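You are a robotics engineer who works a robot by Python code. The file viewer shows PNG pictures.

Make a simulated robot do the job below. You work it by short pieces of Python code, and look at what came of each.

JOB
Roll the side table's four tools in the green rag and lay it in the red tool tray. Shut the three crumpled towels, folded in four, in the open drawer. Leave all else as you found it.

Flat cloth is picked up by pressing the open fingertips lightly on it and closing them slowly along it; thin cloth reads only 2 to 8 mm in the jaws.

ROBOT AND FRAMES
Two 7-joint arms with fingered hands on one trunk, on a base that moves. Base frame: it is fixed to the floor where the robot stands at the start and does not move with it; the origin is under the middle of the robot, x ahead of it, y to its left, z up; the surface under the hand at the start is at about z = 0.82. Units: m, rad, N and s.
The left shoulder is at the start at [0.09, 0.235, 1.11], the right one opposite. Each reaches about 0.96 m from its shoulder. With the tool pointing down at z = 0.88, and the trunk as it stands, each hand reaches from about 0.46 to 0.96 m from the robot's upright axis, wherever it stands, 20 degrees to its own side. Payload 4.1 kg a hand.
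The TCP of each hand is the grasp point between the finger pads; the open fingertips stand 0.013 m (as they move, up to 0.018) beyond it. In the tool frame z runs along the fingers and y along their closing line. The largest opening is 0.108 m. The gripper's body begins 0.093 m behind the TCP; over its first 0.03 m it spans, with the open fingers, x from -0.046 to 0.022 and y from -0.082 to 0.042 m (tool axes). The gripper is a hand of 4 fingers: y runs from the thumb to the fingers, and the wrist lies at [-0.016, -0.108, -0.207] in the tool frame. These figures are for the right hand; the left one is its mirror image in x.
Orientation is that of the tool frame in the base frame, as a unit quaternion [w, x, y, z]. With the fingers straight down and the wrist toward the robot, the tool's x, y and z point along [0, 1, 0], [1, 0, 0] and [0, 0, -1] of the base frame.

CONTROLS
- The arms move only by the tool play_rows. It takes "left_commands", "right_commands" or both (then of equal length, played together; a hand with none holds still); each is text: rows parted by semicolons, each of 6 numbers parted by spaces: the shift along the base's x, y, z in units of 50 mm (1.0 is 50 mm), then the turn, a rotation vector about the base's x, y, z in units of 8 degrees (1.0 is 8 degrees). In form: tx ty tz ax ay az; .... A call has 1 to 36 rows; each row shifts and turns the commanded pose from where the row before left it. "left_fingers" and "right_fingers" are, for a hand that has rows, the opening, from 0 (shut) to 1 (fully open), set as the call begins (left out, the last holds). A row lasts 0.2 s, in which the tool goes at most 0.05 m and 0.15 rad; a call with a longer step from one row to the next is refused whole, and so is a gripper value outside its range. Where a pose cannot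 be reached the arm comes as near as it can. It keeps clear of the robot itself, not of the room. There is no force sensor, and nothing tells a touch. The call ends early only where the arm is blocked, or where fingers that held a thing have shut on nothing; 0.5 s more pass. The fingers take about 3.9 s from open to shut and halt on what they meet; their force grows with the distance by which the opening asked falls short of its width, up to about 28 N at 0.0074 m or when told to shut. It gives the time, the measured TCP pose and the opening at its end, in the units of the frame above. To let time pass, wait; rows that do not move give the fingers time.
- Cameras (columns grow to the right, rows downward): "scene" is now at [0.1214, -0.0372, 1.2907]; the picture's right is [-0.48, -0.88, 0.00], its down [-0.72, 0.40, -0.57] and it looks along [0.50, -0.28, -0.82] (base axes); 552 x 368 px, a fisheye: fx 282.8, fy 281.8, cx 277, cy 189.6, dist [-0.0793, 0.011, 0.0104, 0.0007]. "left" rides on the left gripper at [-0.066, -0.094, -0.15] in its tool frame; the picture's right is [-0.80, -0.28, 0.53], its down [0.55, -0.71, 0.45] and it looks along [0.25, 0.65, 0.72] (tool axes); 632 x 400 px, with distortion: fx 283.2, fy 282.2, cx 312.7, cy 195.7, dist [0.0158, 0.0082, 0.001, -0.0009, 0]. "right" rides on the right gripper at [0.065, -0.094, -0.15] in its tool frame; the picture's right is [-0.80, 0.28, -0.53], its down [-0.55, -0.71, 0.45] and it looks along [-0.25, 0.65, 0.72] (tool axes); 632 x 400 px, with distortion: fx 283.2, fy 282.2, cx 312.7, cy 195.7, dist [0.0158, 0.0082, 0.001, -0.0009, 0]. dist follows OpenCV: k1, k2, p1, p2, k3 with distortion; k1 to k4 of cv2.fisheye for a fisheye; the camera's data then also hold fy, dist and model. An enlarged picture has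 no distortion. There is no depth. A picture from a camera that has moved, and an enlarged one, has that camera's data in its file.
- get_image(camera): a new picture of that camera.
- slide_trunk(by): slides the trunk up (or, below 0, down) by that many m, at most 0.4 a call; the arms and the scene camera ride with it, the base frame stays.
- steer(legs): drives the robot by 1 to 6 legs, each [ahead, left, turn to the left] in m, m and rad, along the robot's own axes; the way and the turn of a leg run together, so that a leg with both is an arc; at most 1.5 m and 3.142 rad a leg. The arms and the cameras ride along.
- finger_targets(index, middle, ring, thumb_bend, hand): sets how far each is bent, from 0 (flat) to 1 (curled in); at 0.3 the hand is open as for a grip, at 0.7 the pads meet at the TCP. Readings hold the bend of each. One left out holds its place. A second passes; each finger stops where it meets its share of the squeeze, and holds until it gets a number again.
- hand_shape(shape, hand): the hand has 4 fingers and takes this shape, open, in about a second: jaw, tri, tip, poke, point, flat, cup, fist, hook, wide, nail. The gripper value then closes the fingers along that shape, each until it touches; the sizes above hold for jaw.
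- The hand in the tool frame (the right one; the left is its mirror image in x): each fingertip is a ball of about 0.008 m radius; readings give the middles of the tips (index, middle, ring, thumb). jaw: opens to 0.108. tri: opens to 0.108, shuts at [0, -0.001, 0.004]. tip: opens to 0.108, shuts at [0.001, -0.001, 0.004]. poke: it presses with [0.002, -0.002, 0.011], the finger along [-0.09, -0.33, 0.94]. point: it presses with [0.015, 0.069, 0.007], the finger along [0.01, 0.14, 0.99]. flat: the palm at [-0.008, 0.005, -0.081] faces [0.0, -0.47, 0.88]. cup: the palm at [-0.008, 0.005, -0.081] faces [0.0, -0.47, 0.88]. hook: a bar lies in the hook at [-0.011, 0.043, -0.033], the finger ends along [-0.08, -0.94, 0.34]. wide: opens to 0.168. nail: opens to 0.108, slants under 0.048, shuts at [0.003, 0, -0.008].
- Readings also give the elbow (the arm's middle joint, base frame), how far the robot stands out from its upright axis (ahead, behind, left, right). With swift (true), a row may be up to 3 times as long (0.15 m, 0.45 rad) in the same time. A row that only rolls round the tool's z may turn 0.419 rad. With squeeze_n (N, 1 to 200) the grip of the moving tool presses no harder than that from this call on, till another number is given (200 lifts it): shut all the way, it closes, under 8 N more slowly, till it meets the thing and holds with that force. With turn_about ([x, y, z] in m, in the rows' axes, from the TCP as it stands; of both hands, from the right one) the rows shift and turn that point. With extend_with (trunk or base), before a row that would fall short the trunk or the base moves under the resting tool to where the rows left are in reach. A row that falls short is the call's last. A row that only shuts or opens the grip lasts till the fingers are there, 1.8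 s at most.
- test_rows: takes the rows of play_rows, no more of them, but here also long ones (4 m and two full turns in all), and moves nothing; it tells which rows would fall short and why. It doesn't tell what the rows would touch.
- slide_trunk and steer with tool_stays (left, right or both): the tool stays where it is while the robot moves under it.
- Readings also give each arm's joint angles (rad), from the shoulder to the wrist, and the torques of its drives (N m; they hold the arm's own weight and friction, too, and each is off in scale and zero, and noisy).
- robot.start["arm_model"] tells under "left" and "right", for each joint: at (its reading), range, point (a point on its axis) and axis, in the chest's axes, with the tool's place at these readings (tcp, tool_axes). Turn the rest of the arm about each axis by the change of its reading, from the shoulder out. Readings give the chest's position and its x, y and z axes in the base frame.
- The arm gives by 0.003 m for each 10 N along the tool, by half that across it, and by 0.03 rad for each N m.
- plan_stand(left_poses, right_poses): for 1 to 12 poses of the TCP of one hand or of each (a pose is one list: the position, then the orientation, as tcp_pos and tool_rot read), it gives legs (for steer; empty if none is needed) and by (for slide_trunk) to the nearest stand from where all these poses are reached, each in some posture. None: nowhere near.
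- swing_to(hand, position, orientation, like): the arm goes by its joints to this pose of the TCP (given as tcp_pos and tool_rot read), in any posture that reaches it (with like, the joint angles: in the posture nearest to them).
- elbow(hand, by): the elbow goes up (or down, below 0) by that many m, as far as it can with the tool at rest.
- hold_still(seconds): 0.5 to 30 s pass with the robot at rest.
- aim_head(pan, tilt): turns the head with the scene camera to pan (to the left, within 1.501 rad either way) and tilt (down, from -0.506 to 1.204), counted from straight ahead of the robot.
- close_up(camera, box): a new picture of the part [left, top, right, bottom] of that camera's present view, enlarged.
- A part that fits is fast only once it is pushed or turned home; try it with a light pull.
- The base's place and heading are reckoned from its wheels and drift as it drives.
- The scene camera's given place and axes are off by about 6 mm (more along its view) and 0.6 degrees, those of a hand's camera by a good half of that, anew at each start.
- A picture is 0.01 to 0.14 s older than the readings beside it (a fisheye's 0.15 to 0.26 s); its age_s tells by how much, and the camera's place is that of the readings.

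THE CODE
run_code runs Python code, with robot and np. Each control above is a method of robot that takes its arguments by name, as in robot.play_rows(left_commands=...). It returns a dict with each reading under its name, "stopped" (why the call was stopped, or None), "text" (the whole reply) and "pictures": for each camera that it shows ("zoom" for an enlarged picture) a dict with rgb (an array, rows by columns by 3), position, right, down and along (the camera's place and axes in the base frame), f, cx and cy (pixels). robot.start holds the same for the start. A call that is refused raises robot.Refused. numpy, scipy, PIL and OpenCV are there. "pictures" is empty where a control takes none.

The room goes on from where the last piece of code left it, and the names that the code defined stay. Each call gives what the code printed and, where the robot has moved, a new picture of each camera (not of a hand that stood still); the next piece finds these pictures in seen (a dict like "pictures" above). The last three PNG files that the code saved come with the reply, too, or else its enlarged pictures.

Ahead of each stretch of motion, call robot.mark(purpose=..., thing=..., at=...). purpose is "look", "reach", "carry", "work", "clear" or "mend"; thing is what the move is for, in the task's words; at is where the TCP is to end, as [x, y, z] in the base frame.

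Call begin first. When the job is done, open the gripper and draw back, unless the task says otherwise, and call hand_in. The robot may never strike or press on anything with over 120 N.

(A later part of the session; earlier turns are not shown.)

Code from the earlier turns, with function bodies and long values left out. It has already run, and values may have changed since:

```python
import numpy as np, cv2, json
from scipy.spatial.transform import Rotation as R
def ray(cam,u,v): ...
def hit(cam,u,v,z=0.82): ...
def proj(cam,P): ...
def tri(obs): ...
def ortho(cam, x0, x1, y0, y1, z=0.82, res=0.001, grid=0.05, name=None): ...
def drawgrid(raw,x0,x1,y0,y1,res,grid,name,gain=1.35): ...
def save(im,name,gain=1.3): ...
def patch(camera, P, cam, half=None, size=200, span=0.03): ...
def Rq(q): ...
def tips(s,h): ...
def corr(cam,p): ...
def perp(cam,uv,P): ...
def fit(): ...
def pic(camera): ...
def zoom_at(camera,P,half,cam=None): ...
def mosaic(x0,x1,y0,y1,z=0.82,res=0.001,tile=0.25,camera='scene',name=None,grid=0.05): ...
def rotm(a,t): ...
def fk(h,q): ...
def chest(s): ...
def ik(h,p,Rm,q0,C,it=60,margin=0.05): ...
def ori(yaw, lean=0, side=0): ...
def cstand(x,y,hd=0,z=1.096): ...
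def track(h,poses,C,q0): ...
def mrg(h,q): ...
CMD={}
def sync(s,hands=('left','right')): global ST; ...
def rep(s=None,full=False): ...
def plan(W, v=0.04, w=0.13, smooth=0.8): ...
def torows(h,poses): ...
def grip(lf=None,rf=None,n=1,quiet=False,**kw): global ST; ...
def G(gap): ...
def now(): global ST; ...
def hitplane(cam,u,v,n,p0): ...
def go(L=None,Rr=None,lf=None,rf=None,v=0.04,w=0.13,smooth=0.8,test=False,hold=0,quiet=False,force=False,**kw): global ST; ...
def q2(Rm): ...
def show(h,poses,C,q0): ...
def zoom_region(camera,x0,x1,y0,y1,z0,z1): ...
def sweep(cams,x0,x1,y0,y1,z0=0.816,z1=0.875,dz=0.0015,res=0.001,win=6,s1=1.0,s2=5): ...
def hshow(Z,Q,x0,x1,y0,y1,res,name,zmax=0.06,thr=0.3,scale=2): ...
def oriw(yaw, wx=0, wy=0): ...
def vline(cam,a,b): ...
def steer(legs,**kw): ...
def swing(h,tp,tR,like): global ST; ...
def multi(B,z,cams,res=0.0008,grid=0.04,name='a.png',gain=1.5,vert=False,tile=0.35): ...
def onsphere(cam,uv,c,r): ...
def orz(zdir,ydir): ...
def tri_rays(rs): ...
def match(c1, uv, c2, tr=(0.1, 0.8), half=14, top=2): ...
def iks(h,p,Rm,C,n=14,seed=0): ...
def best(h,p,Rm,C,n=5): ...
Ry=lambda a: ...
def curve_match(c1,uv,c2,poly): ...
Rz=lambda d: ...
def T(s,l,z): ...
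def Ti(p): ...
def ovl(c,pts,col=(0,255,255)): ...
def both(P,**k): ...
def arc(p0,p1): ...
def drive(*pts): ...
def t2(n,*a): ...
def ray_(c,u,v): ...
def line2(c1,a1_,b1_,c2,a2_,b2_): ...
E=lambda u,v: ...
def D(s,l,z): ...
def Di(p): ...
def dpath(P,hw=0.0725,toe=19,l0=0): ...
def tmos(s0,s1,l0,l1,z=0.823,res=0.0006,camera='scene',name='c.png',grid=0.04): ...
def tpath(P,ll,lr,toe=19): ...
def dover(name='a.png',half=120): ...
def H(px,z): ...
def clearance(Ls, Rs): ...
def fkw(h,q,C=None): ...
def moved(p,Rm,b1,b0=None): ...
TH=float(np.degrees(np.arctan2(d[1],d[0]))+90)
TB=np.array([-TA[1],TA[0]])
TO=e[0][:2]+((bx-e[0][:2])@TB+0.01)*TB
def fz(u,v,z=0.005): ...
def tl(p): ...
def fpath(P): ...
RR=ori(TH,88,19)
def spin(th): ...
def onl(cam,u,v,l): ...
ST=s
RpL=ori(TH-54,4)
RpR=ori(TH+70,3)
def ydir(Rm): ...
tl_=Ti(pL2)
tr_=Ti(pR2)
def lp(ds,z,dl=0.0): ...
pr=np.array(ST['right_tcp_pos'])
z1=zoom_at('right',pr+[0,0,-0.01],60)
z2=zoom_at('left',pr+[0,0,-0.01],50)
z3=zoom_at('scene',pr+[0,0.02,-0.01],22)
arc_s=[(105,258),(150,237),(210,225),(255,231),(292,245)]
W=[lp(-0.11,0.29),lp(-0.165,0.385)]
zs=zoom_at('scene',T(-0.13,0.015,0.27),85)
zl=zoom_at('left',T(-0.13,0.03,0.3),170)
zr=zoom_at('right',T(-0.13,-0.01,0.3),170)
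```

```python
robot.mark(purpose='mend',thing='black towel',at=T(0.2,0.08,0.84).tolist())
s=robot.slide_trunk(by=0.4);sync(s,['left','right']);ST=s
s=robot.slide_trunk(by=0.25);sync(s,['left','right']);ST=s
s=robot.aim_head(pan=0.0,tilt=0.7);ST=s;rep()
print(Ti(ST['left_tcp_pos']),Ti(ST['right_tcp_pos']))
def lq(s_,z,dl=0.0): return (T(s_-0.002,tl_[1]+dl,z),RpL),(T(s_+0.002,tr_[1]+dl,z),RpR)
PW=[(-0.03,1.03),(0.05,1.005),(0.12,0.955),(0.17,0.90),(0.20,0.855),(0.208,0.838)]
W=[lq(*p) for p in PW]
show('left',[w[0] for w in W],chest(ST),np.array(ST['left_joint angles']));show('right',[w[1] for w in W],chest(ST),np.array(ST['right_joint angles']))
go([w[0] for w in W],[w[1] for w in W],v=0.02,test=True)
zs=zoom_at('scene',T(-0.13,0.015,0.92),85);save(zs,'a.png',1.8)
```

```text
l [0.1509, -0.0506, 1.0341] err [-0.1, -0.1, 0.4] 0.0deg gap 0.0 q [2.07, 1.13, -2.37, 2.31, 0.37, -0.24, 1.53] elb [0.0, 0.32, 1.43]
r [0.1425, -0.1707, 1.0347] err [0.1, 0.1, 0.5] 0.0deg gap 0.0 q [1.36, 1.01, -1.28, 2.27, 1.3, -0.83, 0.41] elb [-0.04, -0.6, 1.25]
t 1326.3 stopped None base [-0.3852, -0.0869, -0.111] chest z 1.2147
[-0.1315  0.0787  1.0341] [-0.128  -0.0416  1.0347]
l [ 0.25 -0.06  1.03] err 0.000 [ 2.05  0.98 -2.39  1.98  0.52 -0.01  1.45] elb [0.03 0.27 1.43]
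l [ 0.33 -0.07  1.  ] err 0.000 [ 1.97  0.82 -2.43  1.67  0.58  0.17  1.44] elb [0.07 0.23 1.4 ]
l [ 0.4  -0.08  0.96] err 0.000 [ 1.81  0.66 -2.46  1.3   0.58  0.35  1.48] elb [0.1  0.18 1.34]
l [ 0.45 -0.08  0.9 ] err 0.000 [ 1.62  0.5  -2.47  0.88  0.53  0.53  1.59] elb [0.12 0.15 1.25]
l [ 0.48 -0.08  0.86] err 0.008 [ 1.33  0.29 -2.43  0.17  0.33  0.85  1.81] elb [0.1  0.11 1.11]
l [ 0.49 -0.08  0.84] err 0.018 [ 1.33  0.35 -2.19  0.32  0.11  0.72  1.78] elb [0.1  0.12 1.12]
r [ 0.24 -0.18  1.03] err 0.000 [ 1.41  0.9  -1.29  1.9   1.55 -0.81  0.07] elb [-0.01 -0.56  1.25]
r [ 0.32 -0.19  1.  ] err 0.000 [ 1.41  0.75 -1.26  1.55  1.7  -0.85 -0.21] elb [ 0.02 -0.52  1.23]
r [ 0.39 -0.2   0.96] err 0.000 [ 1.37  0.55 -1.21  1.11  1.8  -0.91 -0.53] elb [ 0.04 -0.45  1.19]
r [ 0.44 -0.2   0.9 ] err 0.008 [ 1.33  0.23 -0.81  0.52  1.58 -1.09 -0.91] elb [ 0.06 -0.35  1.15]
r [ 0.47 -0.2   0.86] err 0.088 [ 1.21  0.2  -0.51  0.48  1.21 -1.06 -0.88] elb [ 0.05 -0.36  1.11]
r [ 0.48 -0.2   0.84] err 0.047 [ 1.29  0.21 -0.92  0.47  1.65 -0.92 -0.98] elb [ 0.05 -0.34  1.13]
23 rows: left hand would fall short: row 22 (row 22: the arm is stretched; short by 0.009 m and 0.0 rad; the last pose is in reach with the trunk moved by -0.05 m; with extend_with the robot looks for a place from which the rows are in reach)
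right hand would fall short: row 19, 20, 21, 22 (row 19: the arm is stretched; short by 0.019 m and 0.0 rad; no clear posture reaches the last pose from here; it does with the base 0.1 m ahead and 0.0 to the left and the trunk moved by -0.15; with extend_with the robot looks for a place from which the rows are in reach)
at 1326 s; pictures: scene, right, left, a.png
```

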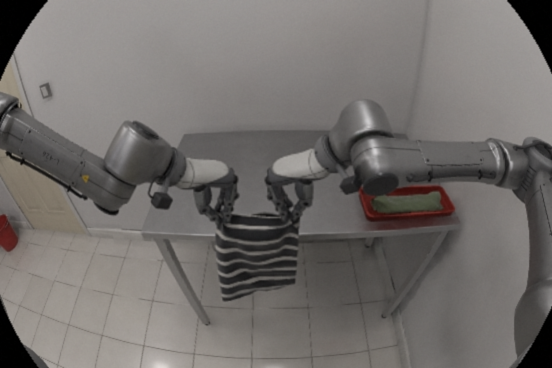

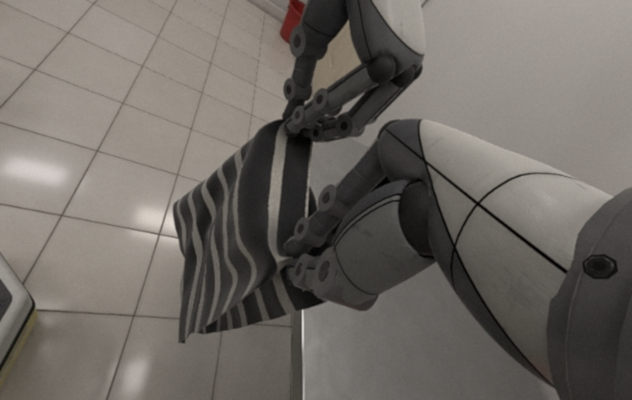

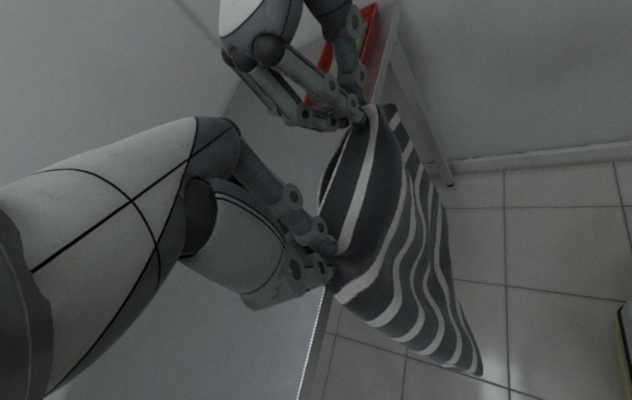

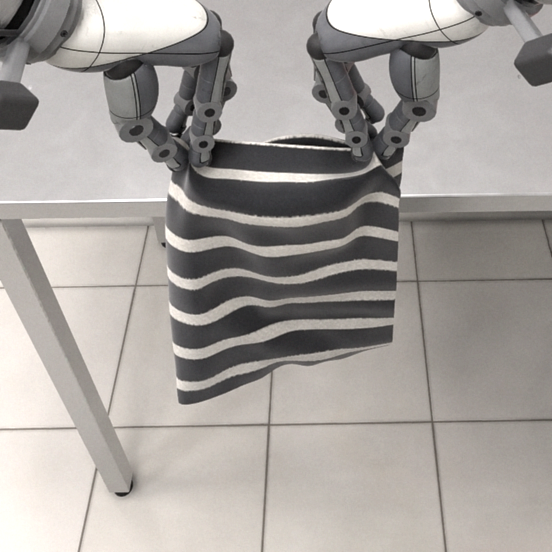

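```python
def tilt(a): return R.from_rotvec(np.array([TB[0],TB[1],0])*np.radians(-a)).as_matrix()
def lq(s_,z,a,dl=0.0): return (T(s_-0.002,tl_[1]+dl,z),tilt(a)@RpL),(T(s_+0.002,tr_[1]+dl,z),tilt(a)@RpR)
PW=[(-0.04,1.03,14),(0.05,1.005,26),(0.12,0.955,32),(0.168,0.905,32),(0.195,0.865,32),(0.205,0.848,32)]
W=[lq(*p) for p in PW]
show('left',[w[0] for w in W],chest(ST),np.array(ST['left_joint angles']));show('right',[w[1] for w in W],chest(ST),np.array(ST['right_joint angles']))
go([w[0] for w in W],[w[1] for w in W],v=0.02,test=True)
for h,i in (('left',0),('right',1)):
    p,Rm=W[-1][i];print([Ti(p+Rm@np.array(t)) for t in ST[h+'_fingertips']],Ti(p+Rm@np.array([0.066*(1 if i else -1),-0.094,-0.15])))
```

```text
l [ 0.24 -0.06  1.03] err 0.000 [ 1.82  1.12 -2.13  2.13  0.21 -0.35  1.46] elb [0.03 0.34 1.37]
l [ 0.33 -0.07  1.  ] err 0.000 [ 1.54  1.04 -1.9   1.86 -0.02 -0.36  1.41] elb [0.06 0.33 1.29]
l [ 0.4  -0.08  0.96] err 0.000 [ 1.3   0.91 -1.69  1.55 -0.2  -0.27  1.38] elb [0.07 0.31 1.2 ]
l [ 0.45 -0.08  0.9 ] err 0.000 [ 1.18  0.76 -1.56  1.25 -0.27 -0.11  1.33] elb [0.08 0.27 1.14]
l [ 0.47 -0.08  0.86] err 0.000 [ 1.09  0.63 -1.44  1.02 -0.31  0.01  1.26] elb [0.07 0.24 1.09]
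l [ 0.48 -0.08  0.85] err 0.000 [ 1.05  0.57 -1.38  0.91 -0.32  0.06  1.2 ] elb [0.07 0.22 1.07]
r [ 0.23 -0.18  1.03] err 0.000 [ 1.32  0.95 -1.3   2.09  1.07 -0.76  0.3 ] elb [-0.03 -0.58  1.22]
r [ 0.32 -0.19  1.  ] err 0.000 [ 1.25  0.85 -1.31  1.86  0.86 -0.63  0.19] elb [-0.01 -0.56  1.18]
r [ 0.39 -0.2   0.96] err 0.000 [ 1.19  0.72 -1.33  1.58  0.78 -0.46  0.07] elb [ 0.   -0.53  1.15]
r [ 0.44 -0.2   0.9 ] err 0.000 [ 1.23  0.6  -1.44  1.31  0.95 -0.29 -0.09] elb [ 0.02 -0.49  1.14]
r [ 0.47 -0.2   0.86] err 0.000 [ 1.3   0.5  -1.64  1.09  1.23 -0.11 -0.24] elb [ 0.04 -0.45  1.15]
r [ 0.48 -0.2   0.85] err 0.000 [ 1.44  0.41 -2.01  0.98  1.45  0.12 -0.16] elb [ 0.05 -0.41  1.18]
23 rows: every row is in reach
[array([0.1976, 0.0744, 0.8409]), array([0.2129, 0.0825, 0.8485]), array([0.2226, 0.0952, 0.8593]), array([0.1974, 0.0896, 0.84  ])] [0.0299 0.1242 0.9086]
[array([ 0.2004, -0.0401,  0.8402]), array([ 0.2176, -0.0447,  0.8486]), array([ 0.2289, -0.0516,  0.8618]), array([ 0.2056, -0.0559,  0.8412])] [ 0.0481 -0.1144  0.9196]
at 1326 s; pictures: scene
```

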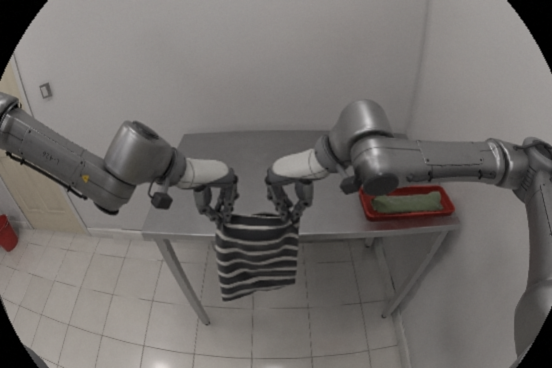

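```python
go([w[0] for w in W[:4]],[w[1] for w in W[:4]],v=0.02)
tmos(-0.08,0.28,-0.16,0.18,z=0.823,res=0.0005)
zl=zoom_at('left',T(0.1,0.03,0.85),190);zr=zoom_at('right',T(0.1,-0.01,0.85),190);save([zl,zr],'b.png',2.0)
```

```text
l [0.4457, -0.0801, 0.9063] err [-1.2, -0.3, 1.3] 0.3deg gap 0.0 q [1.19, 0.78, -1.58, 1.29, -0.29, -0.14, 1.37] elb [0.08, 0.28, 1.15]
r [0.4384, -0.1994, 0.9055] err [-0.7, 0.3, 0.5] 0.3deg gap 0.0 q [1.22, 0.62, -1.43, 1.34, 0.88, -0.31, -0.04] elb [0.02, -0.49, 1.14]
t 1331.4 stopped None base [-0.3852, -0.0869, -0.111] chest z 1.2155
at 1332 s; pictures: scene, right, left, c.png, b.png
```

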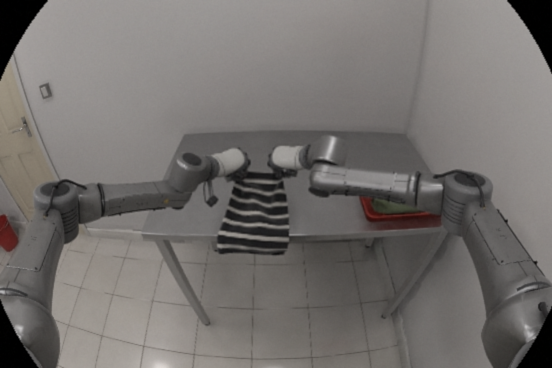

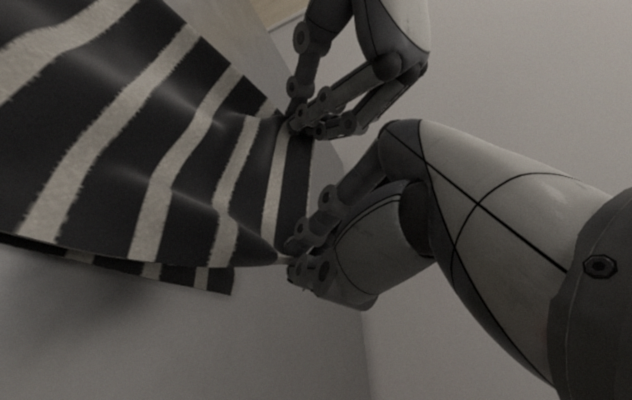

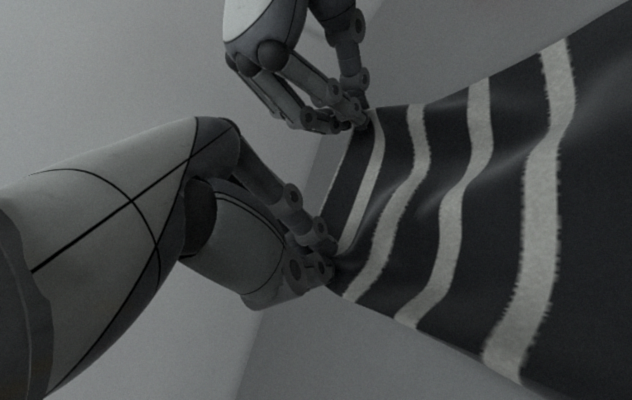

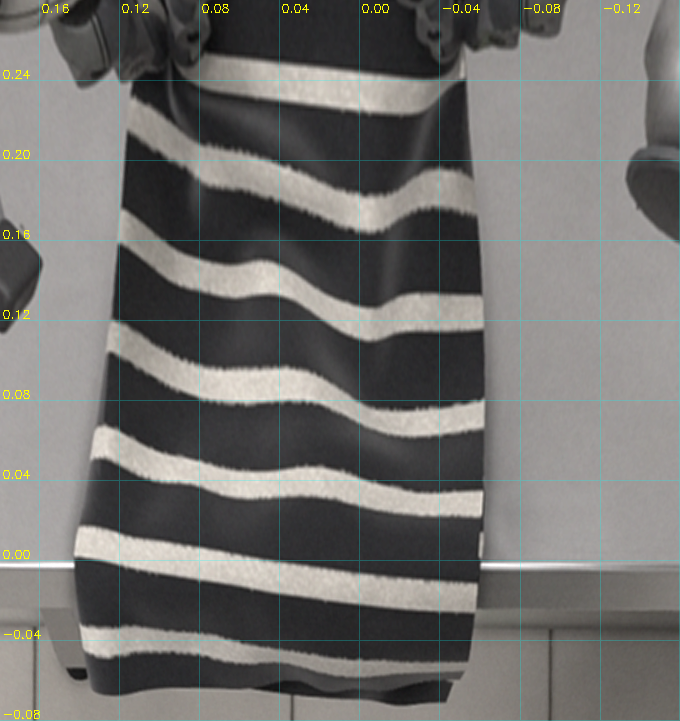

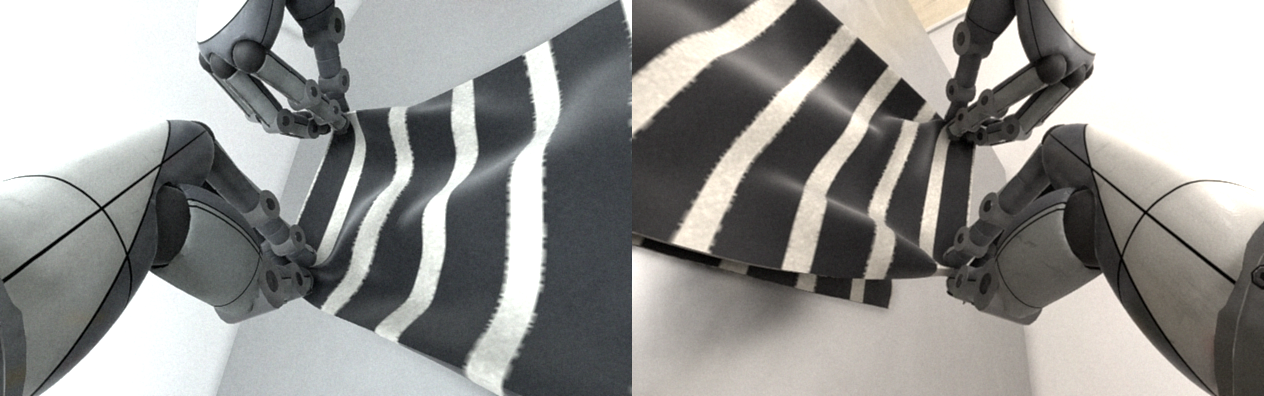

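```python
cr=pic('right')
for n,uv in (('corner',(231,295)),('s1',(200,289)),('s2',(151,279)),('s3',(80,262)),('far edge',(233,270))): print(n,Ti(hit(cr,*uv,0.823)))
z1=zoom_at('right',hit(cr,170,280,0.823),90);save(z1,'a.png',2.4)
```

```text
corner [ 0.1972 -0.0504  0.823 ]
s1 [ 0.1635 -0.0537  0.823 ]
s2 [ 0.1243 -0.0572  0.823 ]
s3 [ 0.0855 -0.0593  0.823 ]
far edge [ 0.1958 -0.0303  0.823 ]
at 1332 s; pictures: a.png
```

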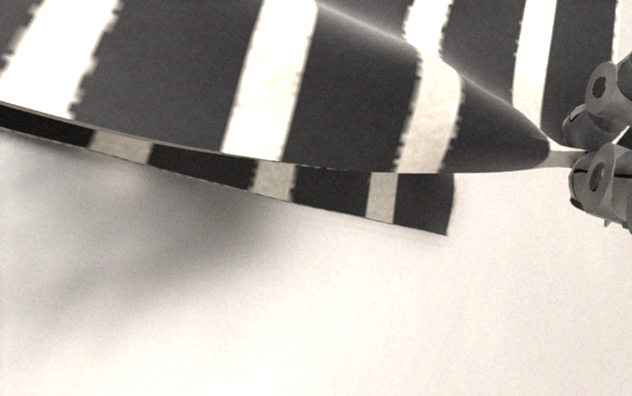

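```python
def lq2(sl,l1,sr,l2,z,a,dy):
    Rz=R.from_euler('z',dy,degrees=True).as_matrix(); return (T(sl,l1,z),tilt(a)@Rz@RpL),(T(sr,l2,z),tilt(a)@Rz@RpR)
W=[lq2(0.188,0.088,0.205,-0.031,0.878,33,3),lq2(0.204,0.094,0.226,-0.025,0.85,34,5)]
go([w[0] for w in W],[w[1] for w in W],v=0.012)
tmos(-0.08,0.28,-0.16,0.18,z=0.823,res=0.0005)
zl=zoom_at('left',T(0.15,0.05,0.83),190);zr=zoom_at('right',T(0.15,-0.03,0.83),190);save([zl,zr],'b.png',2.0)
```

```text
l [0.4856, -0.0685, 0.8508] err [-0.7, -0.2, 0.8] 0.1deg gap 0.0 q [0.98, 0.6, -1.27, 0.99, -0.39, -0.03, 1.22] elb [0.06, 0.24, 1.06]
r [0.4984, -0.1879, 0.8496] err [1.9, 1.0, -0.4] 0.3deg gap 0.0 q [1.47, 0.29, -2.28, 0.78, 1.22, 0.31, 0.23] elb [0.06, -0.36, 1.17]
t 1334.0 stopped None base [-0.3852, -0.0869, -0.111] chest z 1.2152
at 1334 s; pictures: scene, right, left, c.png, b.png
```

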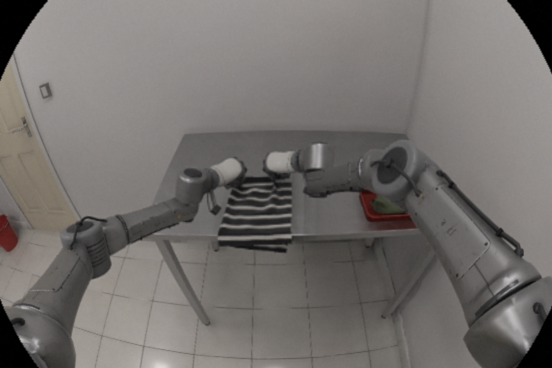

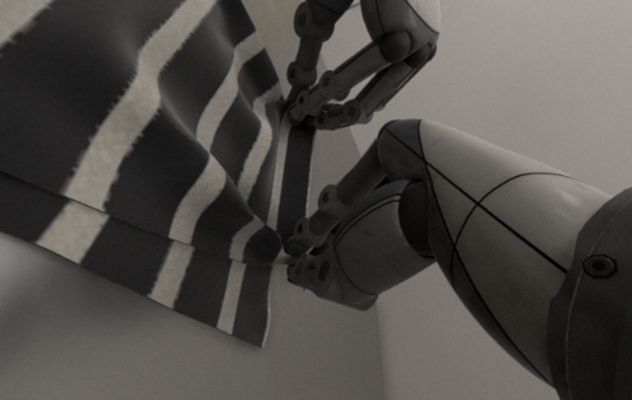

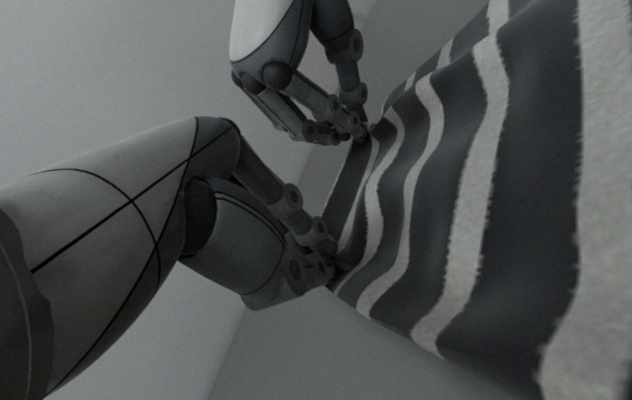

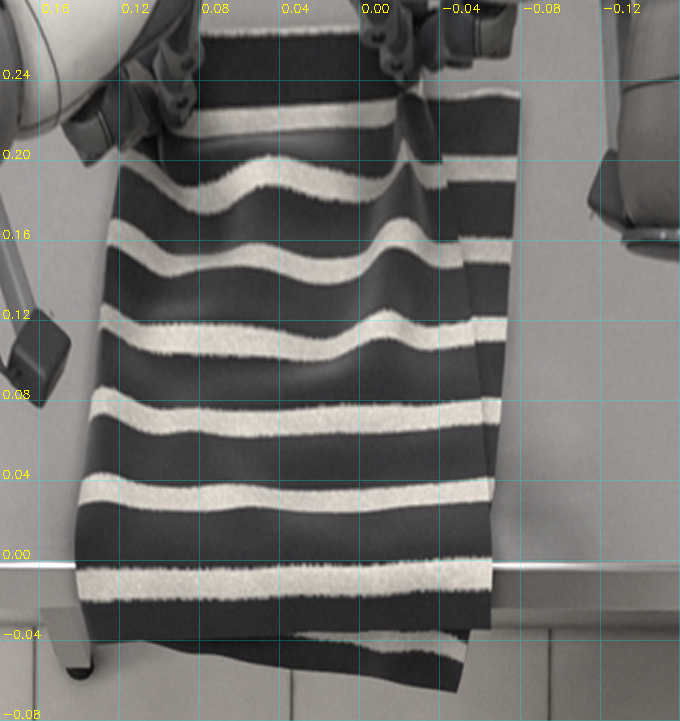

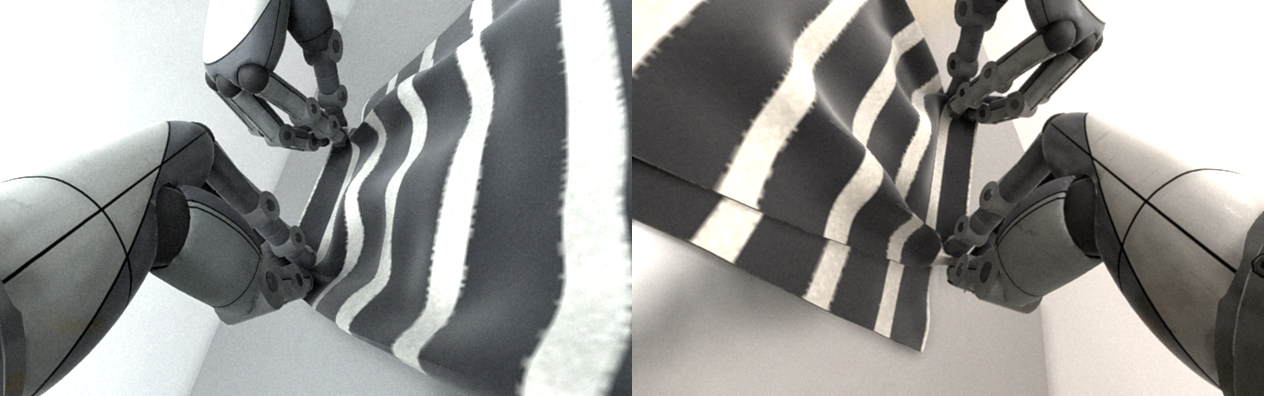

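```python
robot.mark(purpose='mend',thing='black towel',at=T(-0.02,-0.04,0.825).tolist())
Rc=CMD['right'][1]
go(None,[(T(0.205,-0.03,0.849),Rc)],v=0.008,quiet=True)
grip(None,G(0.034),quiet=True)
lr=-0.04
WR=[(T(0.20,-0.036,0.885),Rc),(T(0.12,-0.07,0.94),ori(TH+42,25,22)),(T(0.0,-0.07,0.94),ori(TH+15,45,20)),(T(-0.085,-0.05,0.88),ori(TH+2,72,19)),(T(-0.09,lr,0.828),RR)]
show('right',WR,chest(ST),np.array(ST['right_joint angles']))
go(None,WR[:1],v=0.014,quiet=True)
go(None,WR[1:],v=0.03,w=0.12)
tmos(-0.08,0.30,-0.16,0.18,z=0.823,res=0.0005)
zl=zoom_at('left',T(0.1,0.0,0.83),190);zr=zoom_at('right',T(-0.02,-0.0,0.81),130);save([zl,zr],'b.png',2.0)
```

```text
r [ 0.47 -0.2   0.88] err 0.000 [ 1.44  0.5  -1.92  1.09  1.12  0.06  0.01] elb [ 0.05 -0.43  1.19]
r [ 0.39 -0.22  0.94] err 0.000 [ 1.6   0.69 -2.22  1.33  1.25  0.51  0.95] elb [ 0.03 -0.49  1.26]
r [ 0.27 -0.21  0.94] err 0.000 [ 1.56  0.82 -2.04  2.06  2.61  1.12 -0.58] elb [ 0.01 -0.53  1.27]
r [ 0.18 -0.18  0.88] err 0.000 [ 1.07  0.59 -1.96  2.01  2.07  1.77 -0.99] elb [-0.01 -0.5   1.07]
r [ 0.18 -0.17  0.83] err 0.000 [ 0.83  0.45 -1.9   1.63  1.69  1.8  -0.98] elb [-0.06 -0.47  0.98]
l [0.4853, -0.0685, 0.8505] err [-1.0, -0.2, 0.5] 0.1deg gap 0.0 q [0.98, 0.6, -1.26, 0.99, -0.39, -0.02, 1.21] elb [0.06, 0.24, 1.06]
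r [0.177, -0.1724, 0.8283] err [-3.5, 0.4, 0.3] 0.4deg gap 0.0334 q [0.81, 0.46, -1.88, 1.66, 1.67, 1.78, -1.01] elb [-0.07, -0.48, 0.97]
t 1344.6 stopped None base [-0.3852, -0.0869, -0.111] chest z 1.2149
at 1345 s; pictures: scene, right, c.png, b.png
```

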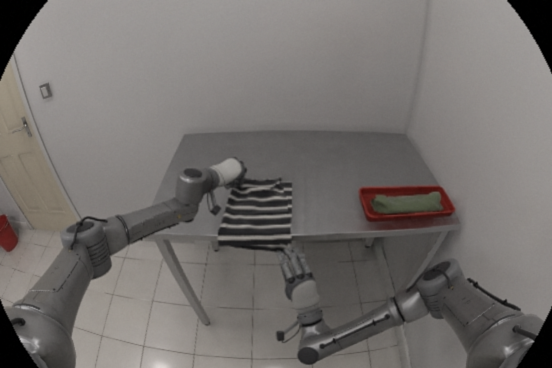

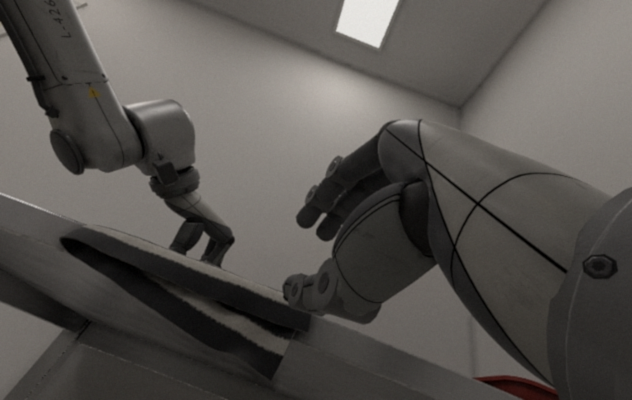

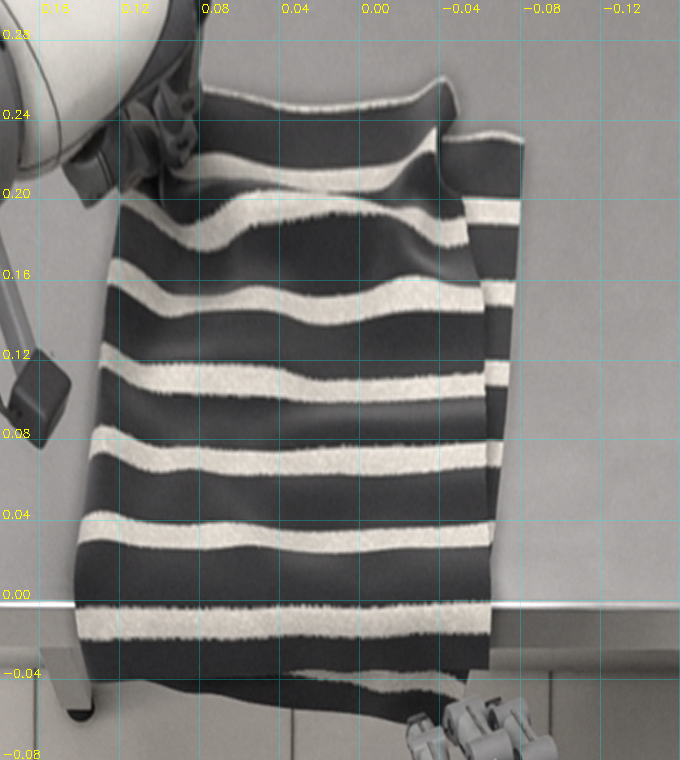

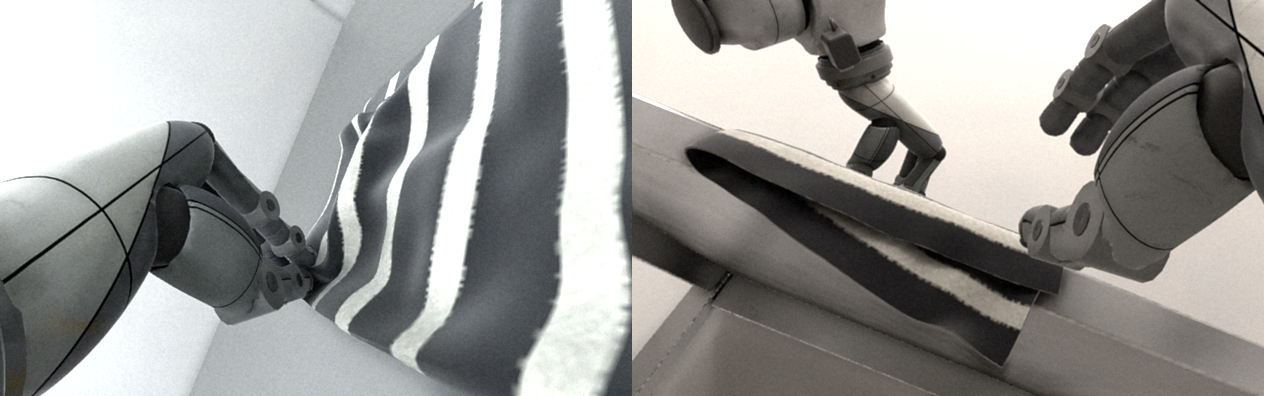

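```python
zs=zoom_at('scene',T(-0.02,-0.03,0.8),30);save(zs,'a.png',2.0)
zr2=zoom_at('right',T(-0.02,-0.045,0.795),70);save(cv2.resize(zr2['rgb'],None,fx=1.5,fy=1.5),'b.png',2.4)
for l in (-0.06,-0.064): print(l,'top corner',onl(zr,426,294,l),'low corner',onl(zr,371,366,l),'low s7',onl(zr,389,331,l),'edge',onl(zr,432,268,l))
print([Ti(p) for p in tips(ST,'right')])
```

```text
-0.06 top corner [-0.0569 -0.06    0.793 ] low corner [ 0.08   -0.06    0.7731] low s7 [ 0.0413 -0.06    0.7898] edge [-0.0523 -0.06    0.8058]
-0.064 top corner [-0.0316 -0.064   0.7993] low corner [ 0.1223 -0.064   0.777 ] low s7 [ 0.0788 -0.064   0.7957] edge [-0.0265 -0.064   0.8137]
[array([-0.0916, -0.0301,  0.8543]), array([-0.0852, -0.0481,  0.8532]), array([-0.0834, -0.0655,  0.8529]), array([-0.0906, -0.0413,  0.8029])]
at 1345 s; pictures: a.png, b.png
```

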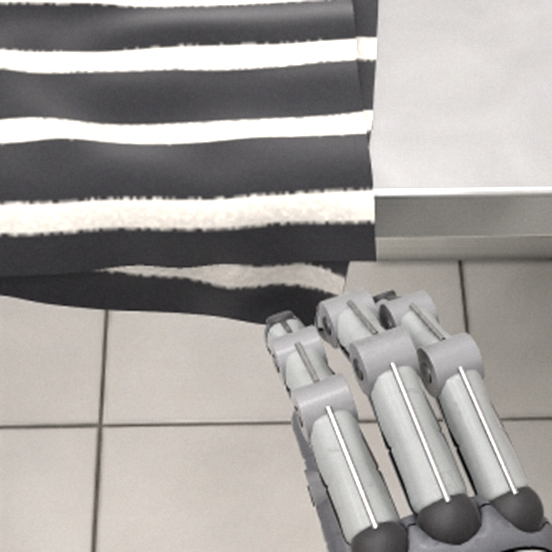

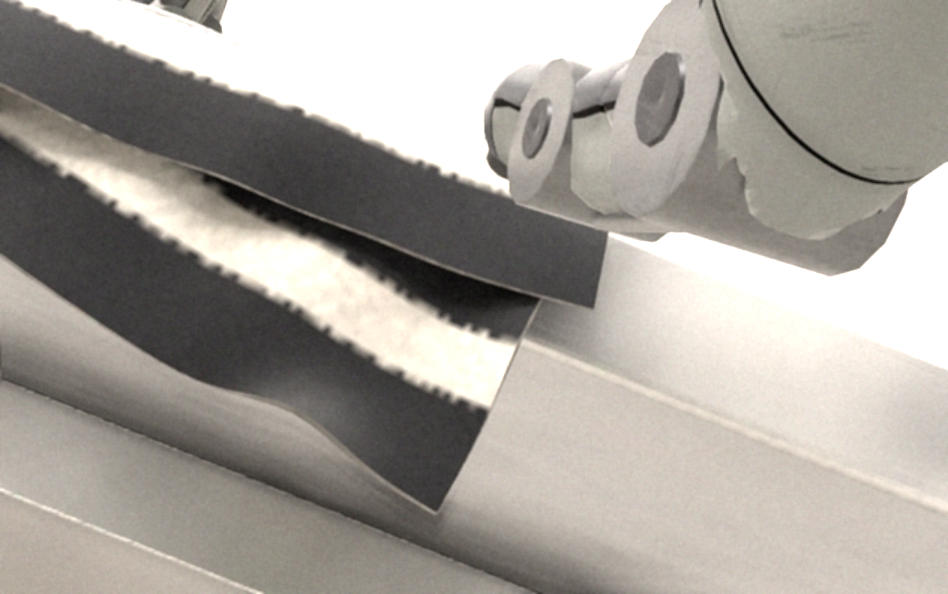

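```python
k=1.5
p,e=tri([(zs,376,261),(zr2,594/k,308/k)]);print('top corner',Ti(p),e)
top_s=[(100,268),(200,265),(300,262),(376,261)]
for uv in ((500,283),(400,252),(300,216),(200,172)):
    p,e,q=curve_match(zr2,(uv[0]/k,uv[1]/k),zs,top_s);print('top hem',Ti(p),e)
s7_s=[(120,272),(200,279),(260,282),(300,282),(335,293)]
for uv in ((487,408),(400,372),(300,306)):
    p,e,q=curve_match(zr2,(uv[0]/k,uv[1]/k),zs,s7_s);print('lower s7',Ti(p),e)
low_s=[(0,296),(100,308),(200,313),(268,324),(330,335)]
for uv in ((437,512),(300,415),(200,382),(50,298)):
    p,e,q=curve_match(zr2,(uv[0]/k,uv[1]/k),zs,low_s);print('lower hem',Ti(p),e)
o,d=ray(zr2,800/k,456/k);t=(0.796-o[2])/d[2];print('slab lower edge',Ti(o+t*d))
o,d=ray(zr2,800/k,312/k);t=(0.82-o[2])/d[2];print('slab top edge',Ti(o+t*d))
print('slab edge tri',curve_match(zr2,(800/k,456/k),zs,[(380,258),(552,260)]),TO)
print(Ti(curve_match(zr2,(800/k,456/k),zs,[(380,258),(552,260)])[0]))
```

```text
top corner [-0.0189 -0.066   0.8025] [0.0, 0.0]
top hem [-0.0174 -0.0481  0.801 ] [0.0001, 0.0001]
top hem [-0.0164 -0.0279  0.8   ] [0.0002, 0.0002]
top hem [-0.0162 -0.0088  0.799 ] [0.0002, 0.0002]
top hem [-0.0172  0.0112  0.799 ] [0.0001, 0.0001]
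lower s7 [-0.017  -0.0521  0.781 ] [0.0011, 0.0011]
lower s7 [-0.0125 -0.0366  0.782 ] [0.0001, 0.0001]
lower s7 [-0.0145 -0.0157  0.785 ] [0.0001, 0.0001]
lower hem [-0.0233 -0.0497  0.763 ] [0.0005, 0.0005]
lower hem [-0.0218 -0.0234  0.769 ] [0.0, 0.0]
lower hem [-0.0176 -0.0049  0.768 ] [0.0002, 0.0002]
lower hem [-0.0165  0.0243  0.772 ] [0.0001, 0.0001]
slab lower edge [-2.000e-04 -1.161e-01  7.960e-01]
slab top edge [-0.0051 -0.1092  0.82  ]
slab edge tri (array([ 0.251, -0.252,  0.794]), [0.0001, 0.0001], array([493., 259.])) [ 0.27401334 -0.14183206]
[-0.0121 -0.1119  0.794 ]
at 1345 s; pictures: none, as the robot has not moved
```

```python
lr=-0.044
go(None,[(T(-0.05,lr,0.816),RR),(T(-0.025,lr,0.815),RR),(T(0.004,lr,0.815),RR)],rf=G(0.05),v=0.012)
print([Ti(p) for p in tips(ST,'right')])
zr2=zoom_at('right',T(-0.01,-0.03,0.8),110);save(cv2.resize(zr2['rgb'],None,fx=1.5,fy=1.5),'b.png',2.4)
zs=zoom_at('scene',T(-0.02,-0.03,0.8),30);save(zs,'a.png',2.0)
```

```text
l [0.4853, -0.0684, 0.8505] err [-1.0, -0.1, 0.5] 0.1deg gap 0.0 q [0.98, 0.6, -1.27, 0.99, -0.39, -0.02, 1.22] elb [0.06, 0.24, 1.06]
r [0.2725, -0.1864, 0.8152] err [-1.2, -0.4, 0.2] 0.3deg gap 0.0498 q [0.82, 0.39, -1.74, 1.33, 1.7, 1.61, -0.78] elb [-0.06, -0.45, 0.97]
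t 1347.9 stopped None base [-0.3852, -0.0869, -0.111] chest z 1.2145
[array([ 0.0044, -0.0351,  0.8472]), array([ 0.0113, -0.0525,  0.8465]), array([ 0.0137, -0.0714,  0.8475]), array([ 0.0053, -0.0464,  0.7819])]
at 1348 s; pictures: scene, right, b.png, a.png
```

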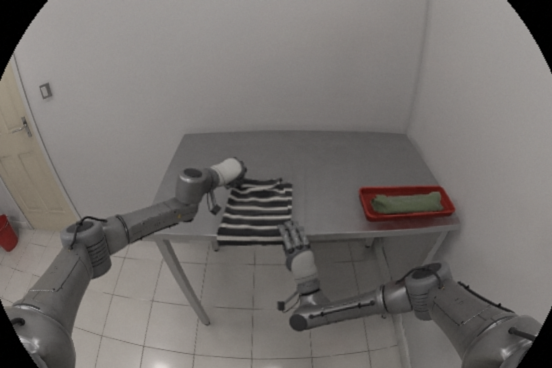

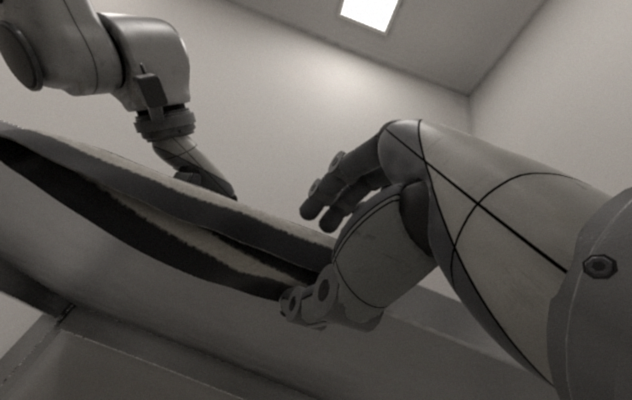

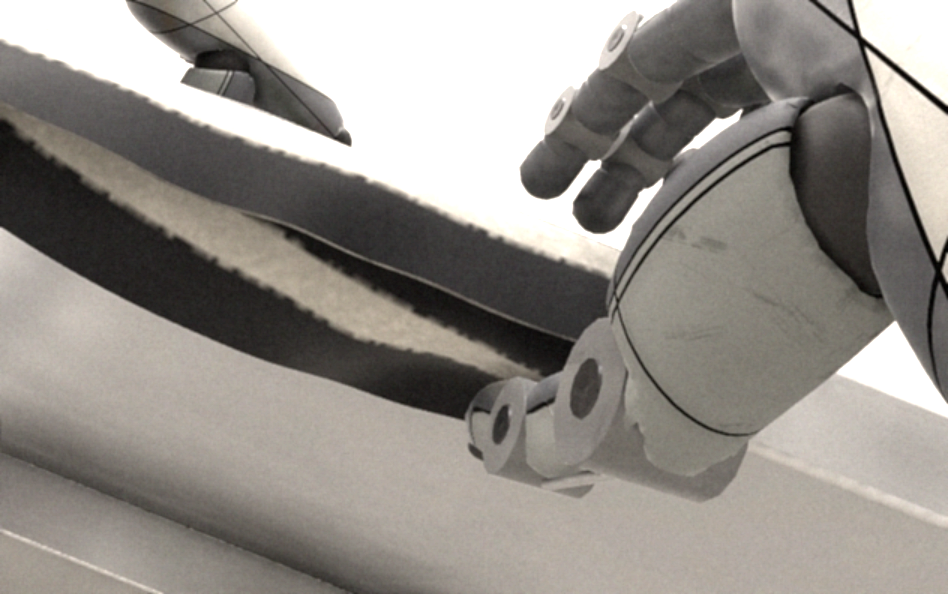

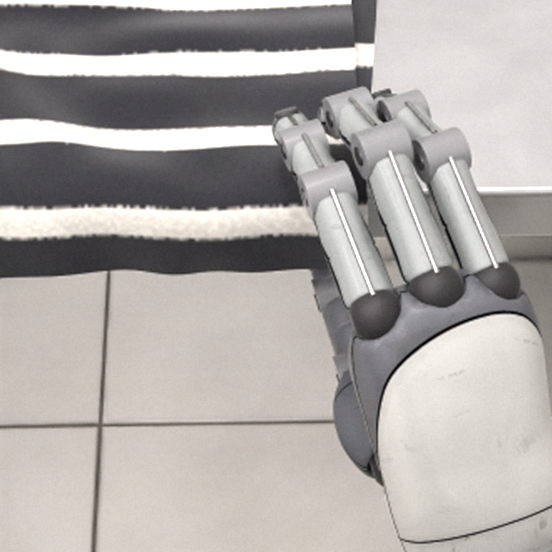

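```python
go(None,[(T(0.004,lr,0.8055),RR)],rf=G(0.031),v=0.004,hold=2,quiet=True)
pl0,Rl0=CMD['left'][:2];tl0=Ti(pl0)
go([(T(tl0[0]-0.008,tl0[1],tl0[2]),Rl0)],[(T(-0.017,lr,0.8055),RR)],v=0.005,quiet=True)
go(None,[(T(-0.0205,lr,0.816),RR),(T(-0.022,lr,0.829),RR)],v=0.005)
print([Ti(p) for p in tips(ST,'right')])
zr2=zoom_at('right',T(-0.02,-0.03,0.81),110);save(cv2.resize(zr2['rgb'],None,fx=1.5,fy=1.5),'b.png',2.4)
tmos(-0.08,0.30,-0.16,0.18,z=0.823,res=0.0005)
```

```text
l [0.4774, -0.0677, 0.8506] err [-0.9, -0.2, 0.6] 0.1deg gap 0.0 q [0.97, 0.62, -1.28, 1.03, -0.39, -0.05, 1.22] elb [0.06, 0.25, 1.06]
r [0.2472, -0.1835, 0.8297] err [-0.6, -0.0, 0.7] 0.3deg gap 0.0296 q [0.82, 0.44, -1.76, 1.47, 1.7, 1.65, -0.86] elb [-0.06, -0.46, 0.98]
t 1354.8 stopped None base [-0.3852, -0.0869, -0.111] chest z 1.2153
[array([-0.0208, -0.0347,  0.8529]), array([-0.0158, -0.0516,  0.8515]), array([-0.0121, -0.0701,  0.8531]), array([-0.0206, -0.0455,  0.8053])]
at 1355 s; pictures: scene, right, left, b.png, c.png
```

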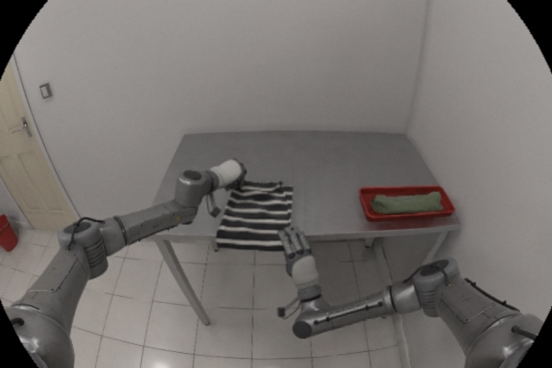

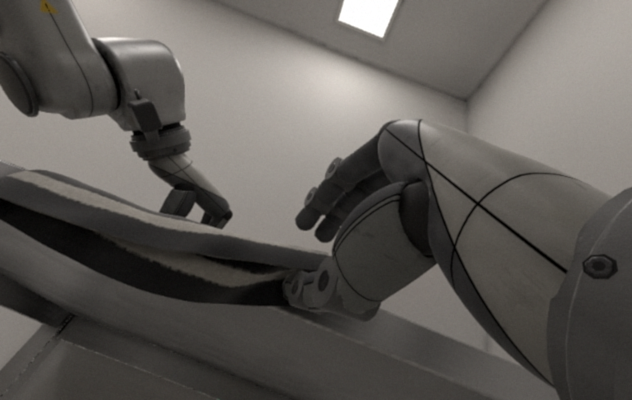

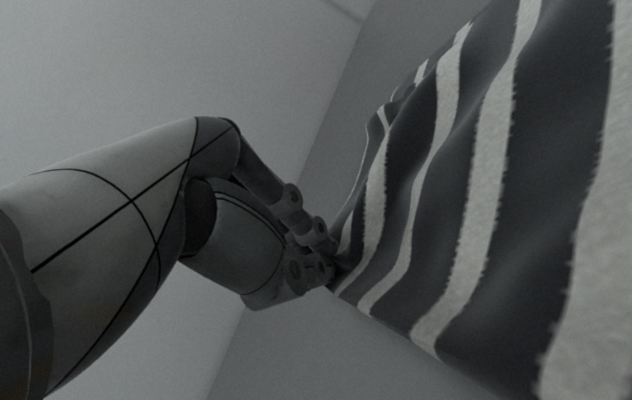

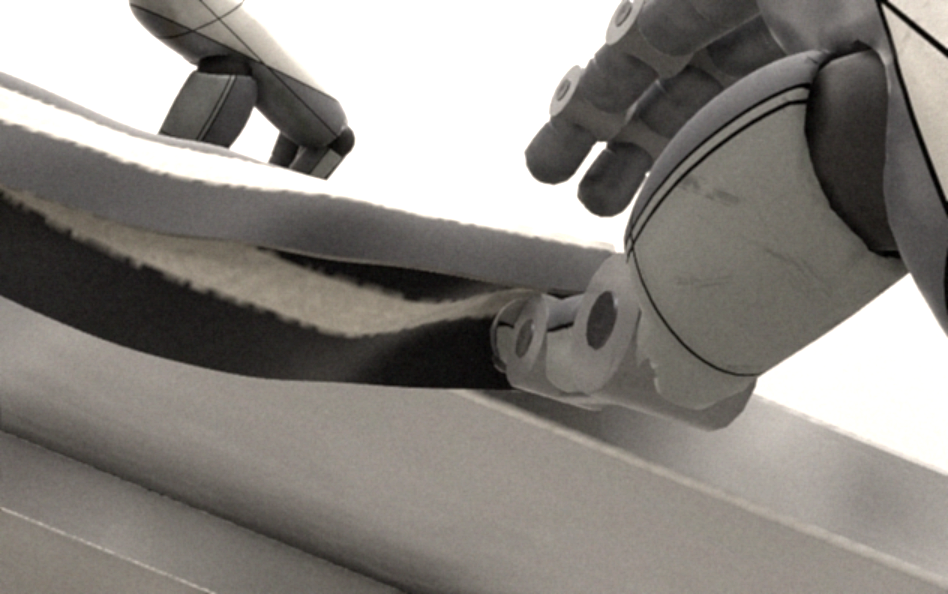

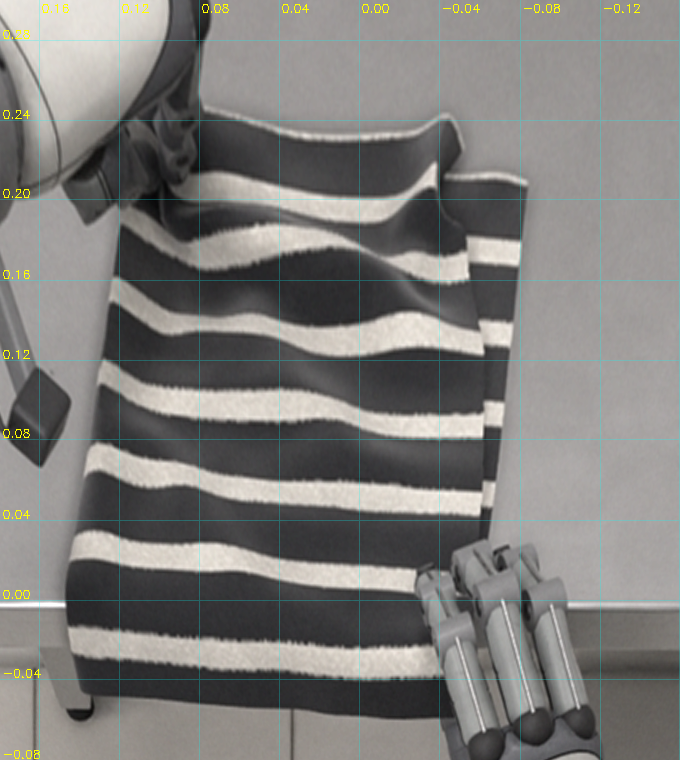

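```python
go(None,[(T(-0.022,lr,0.807),RR)],rf=G(0.075),v=0.003,hold=1)
print([Ti(p) for p in tips(ST,'right')])
zr2=zoom_at('right',T(-0.02,-0.03,0.78),110);save(cv2.resize(zr2['rgb'],None,fx=1.5,fy=1.5),'b.png',2.4)
zs=zoom_at('scene',T(-0.02,-0.02,0.79),30);save(zs,'a.png',2.0)
```

```text
l [0.4774, -0.0677, 0.8507] err [-0.9, -0.2, 0.7] 0.1deg gap 0.0 q [0.97, 0.62, -1.28, 1.03, -0.39, -0.05, 1.22] elb [0.06, 0.25, 1.06]
r [0.2475, -0.1838, 0.8074] err [-0.3, -0.3, 0.4] 0.3deg gap 0.0764 q [0.79, 0.4, -1.76, 1.37, 1.68, 1.65, -0.81] elb [-0.07, -0.45, 0.96]
t 1358.3 stopped None base [-0.3852, -0.0869, -0.111] chest z 1.2153
[array([-0.0204, -0.0348,  0.852 ]), array([-0.0138, -0.0523,  0.852 ]), array([-0.0103, -0.07  ,  0.8524]), array([-0.0195, -0.0484,  0.7624])]
at 1358 s; pictures: scene, right, b.png, a.png
```

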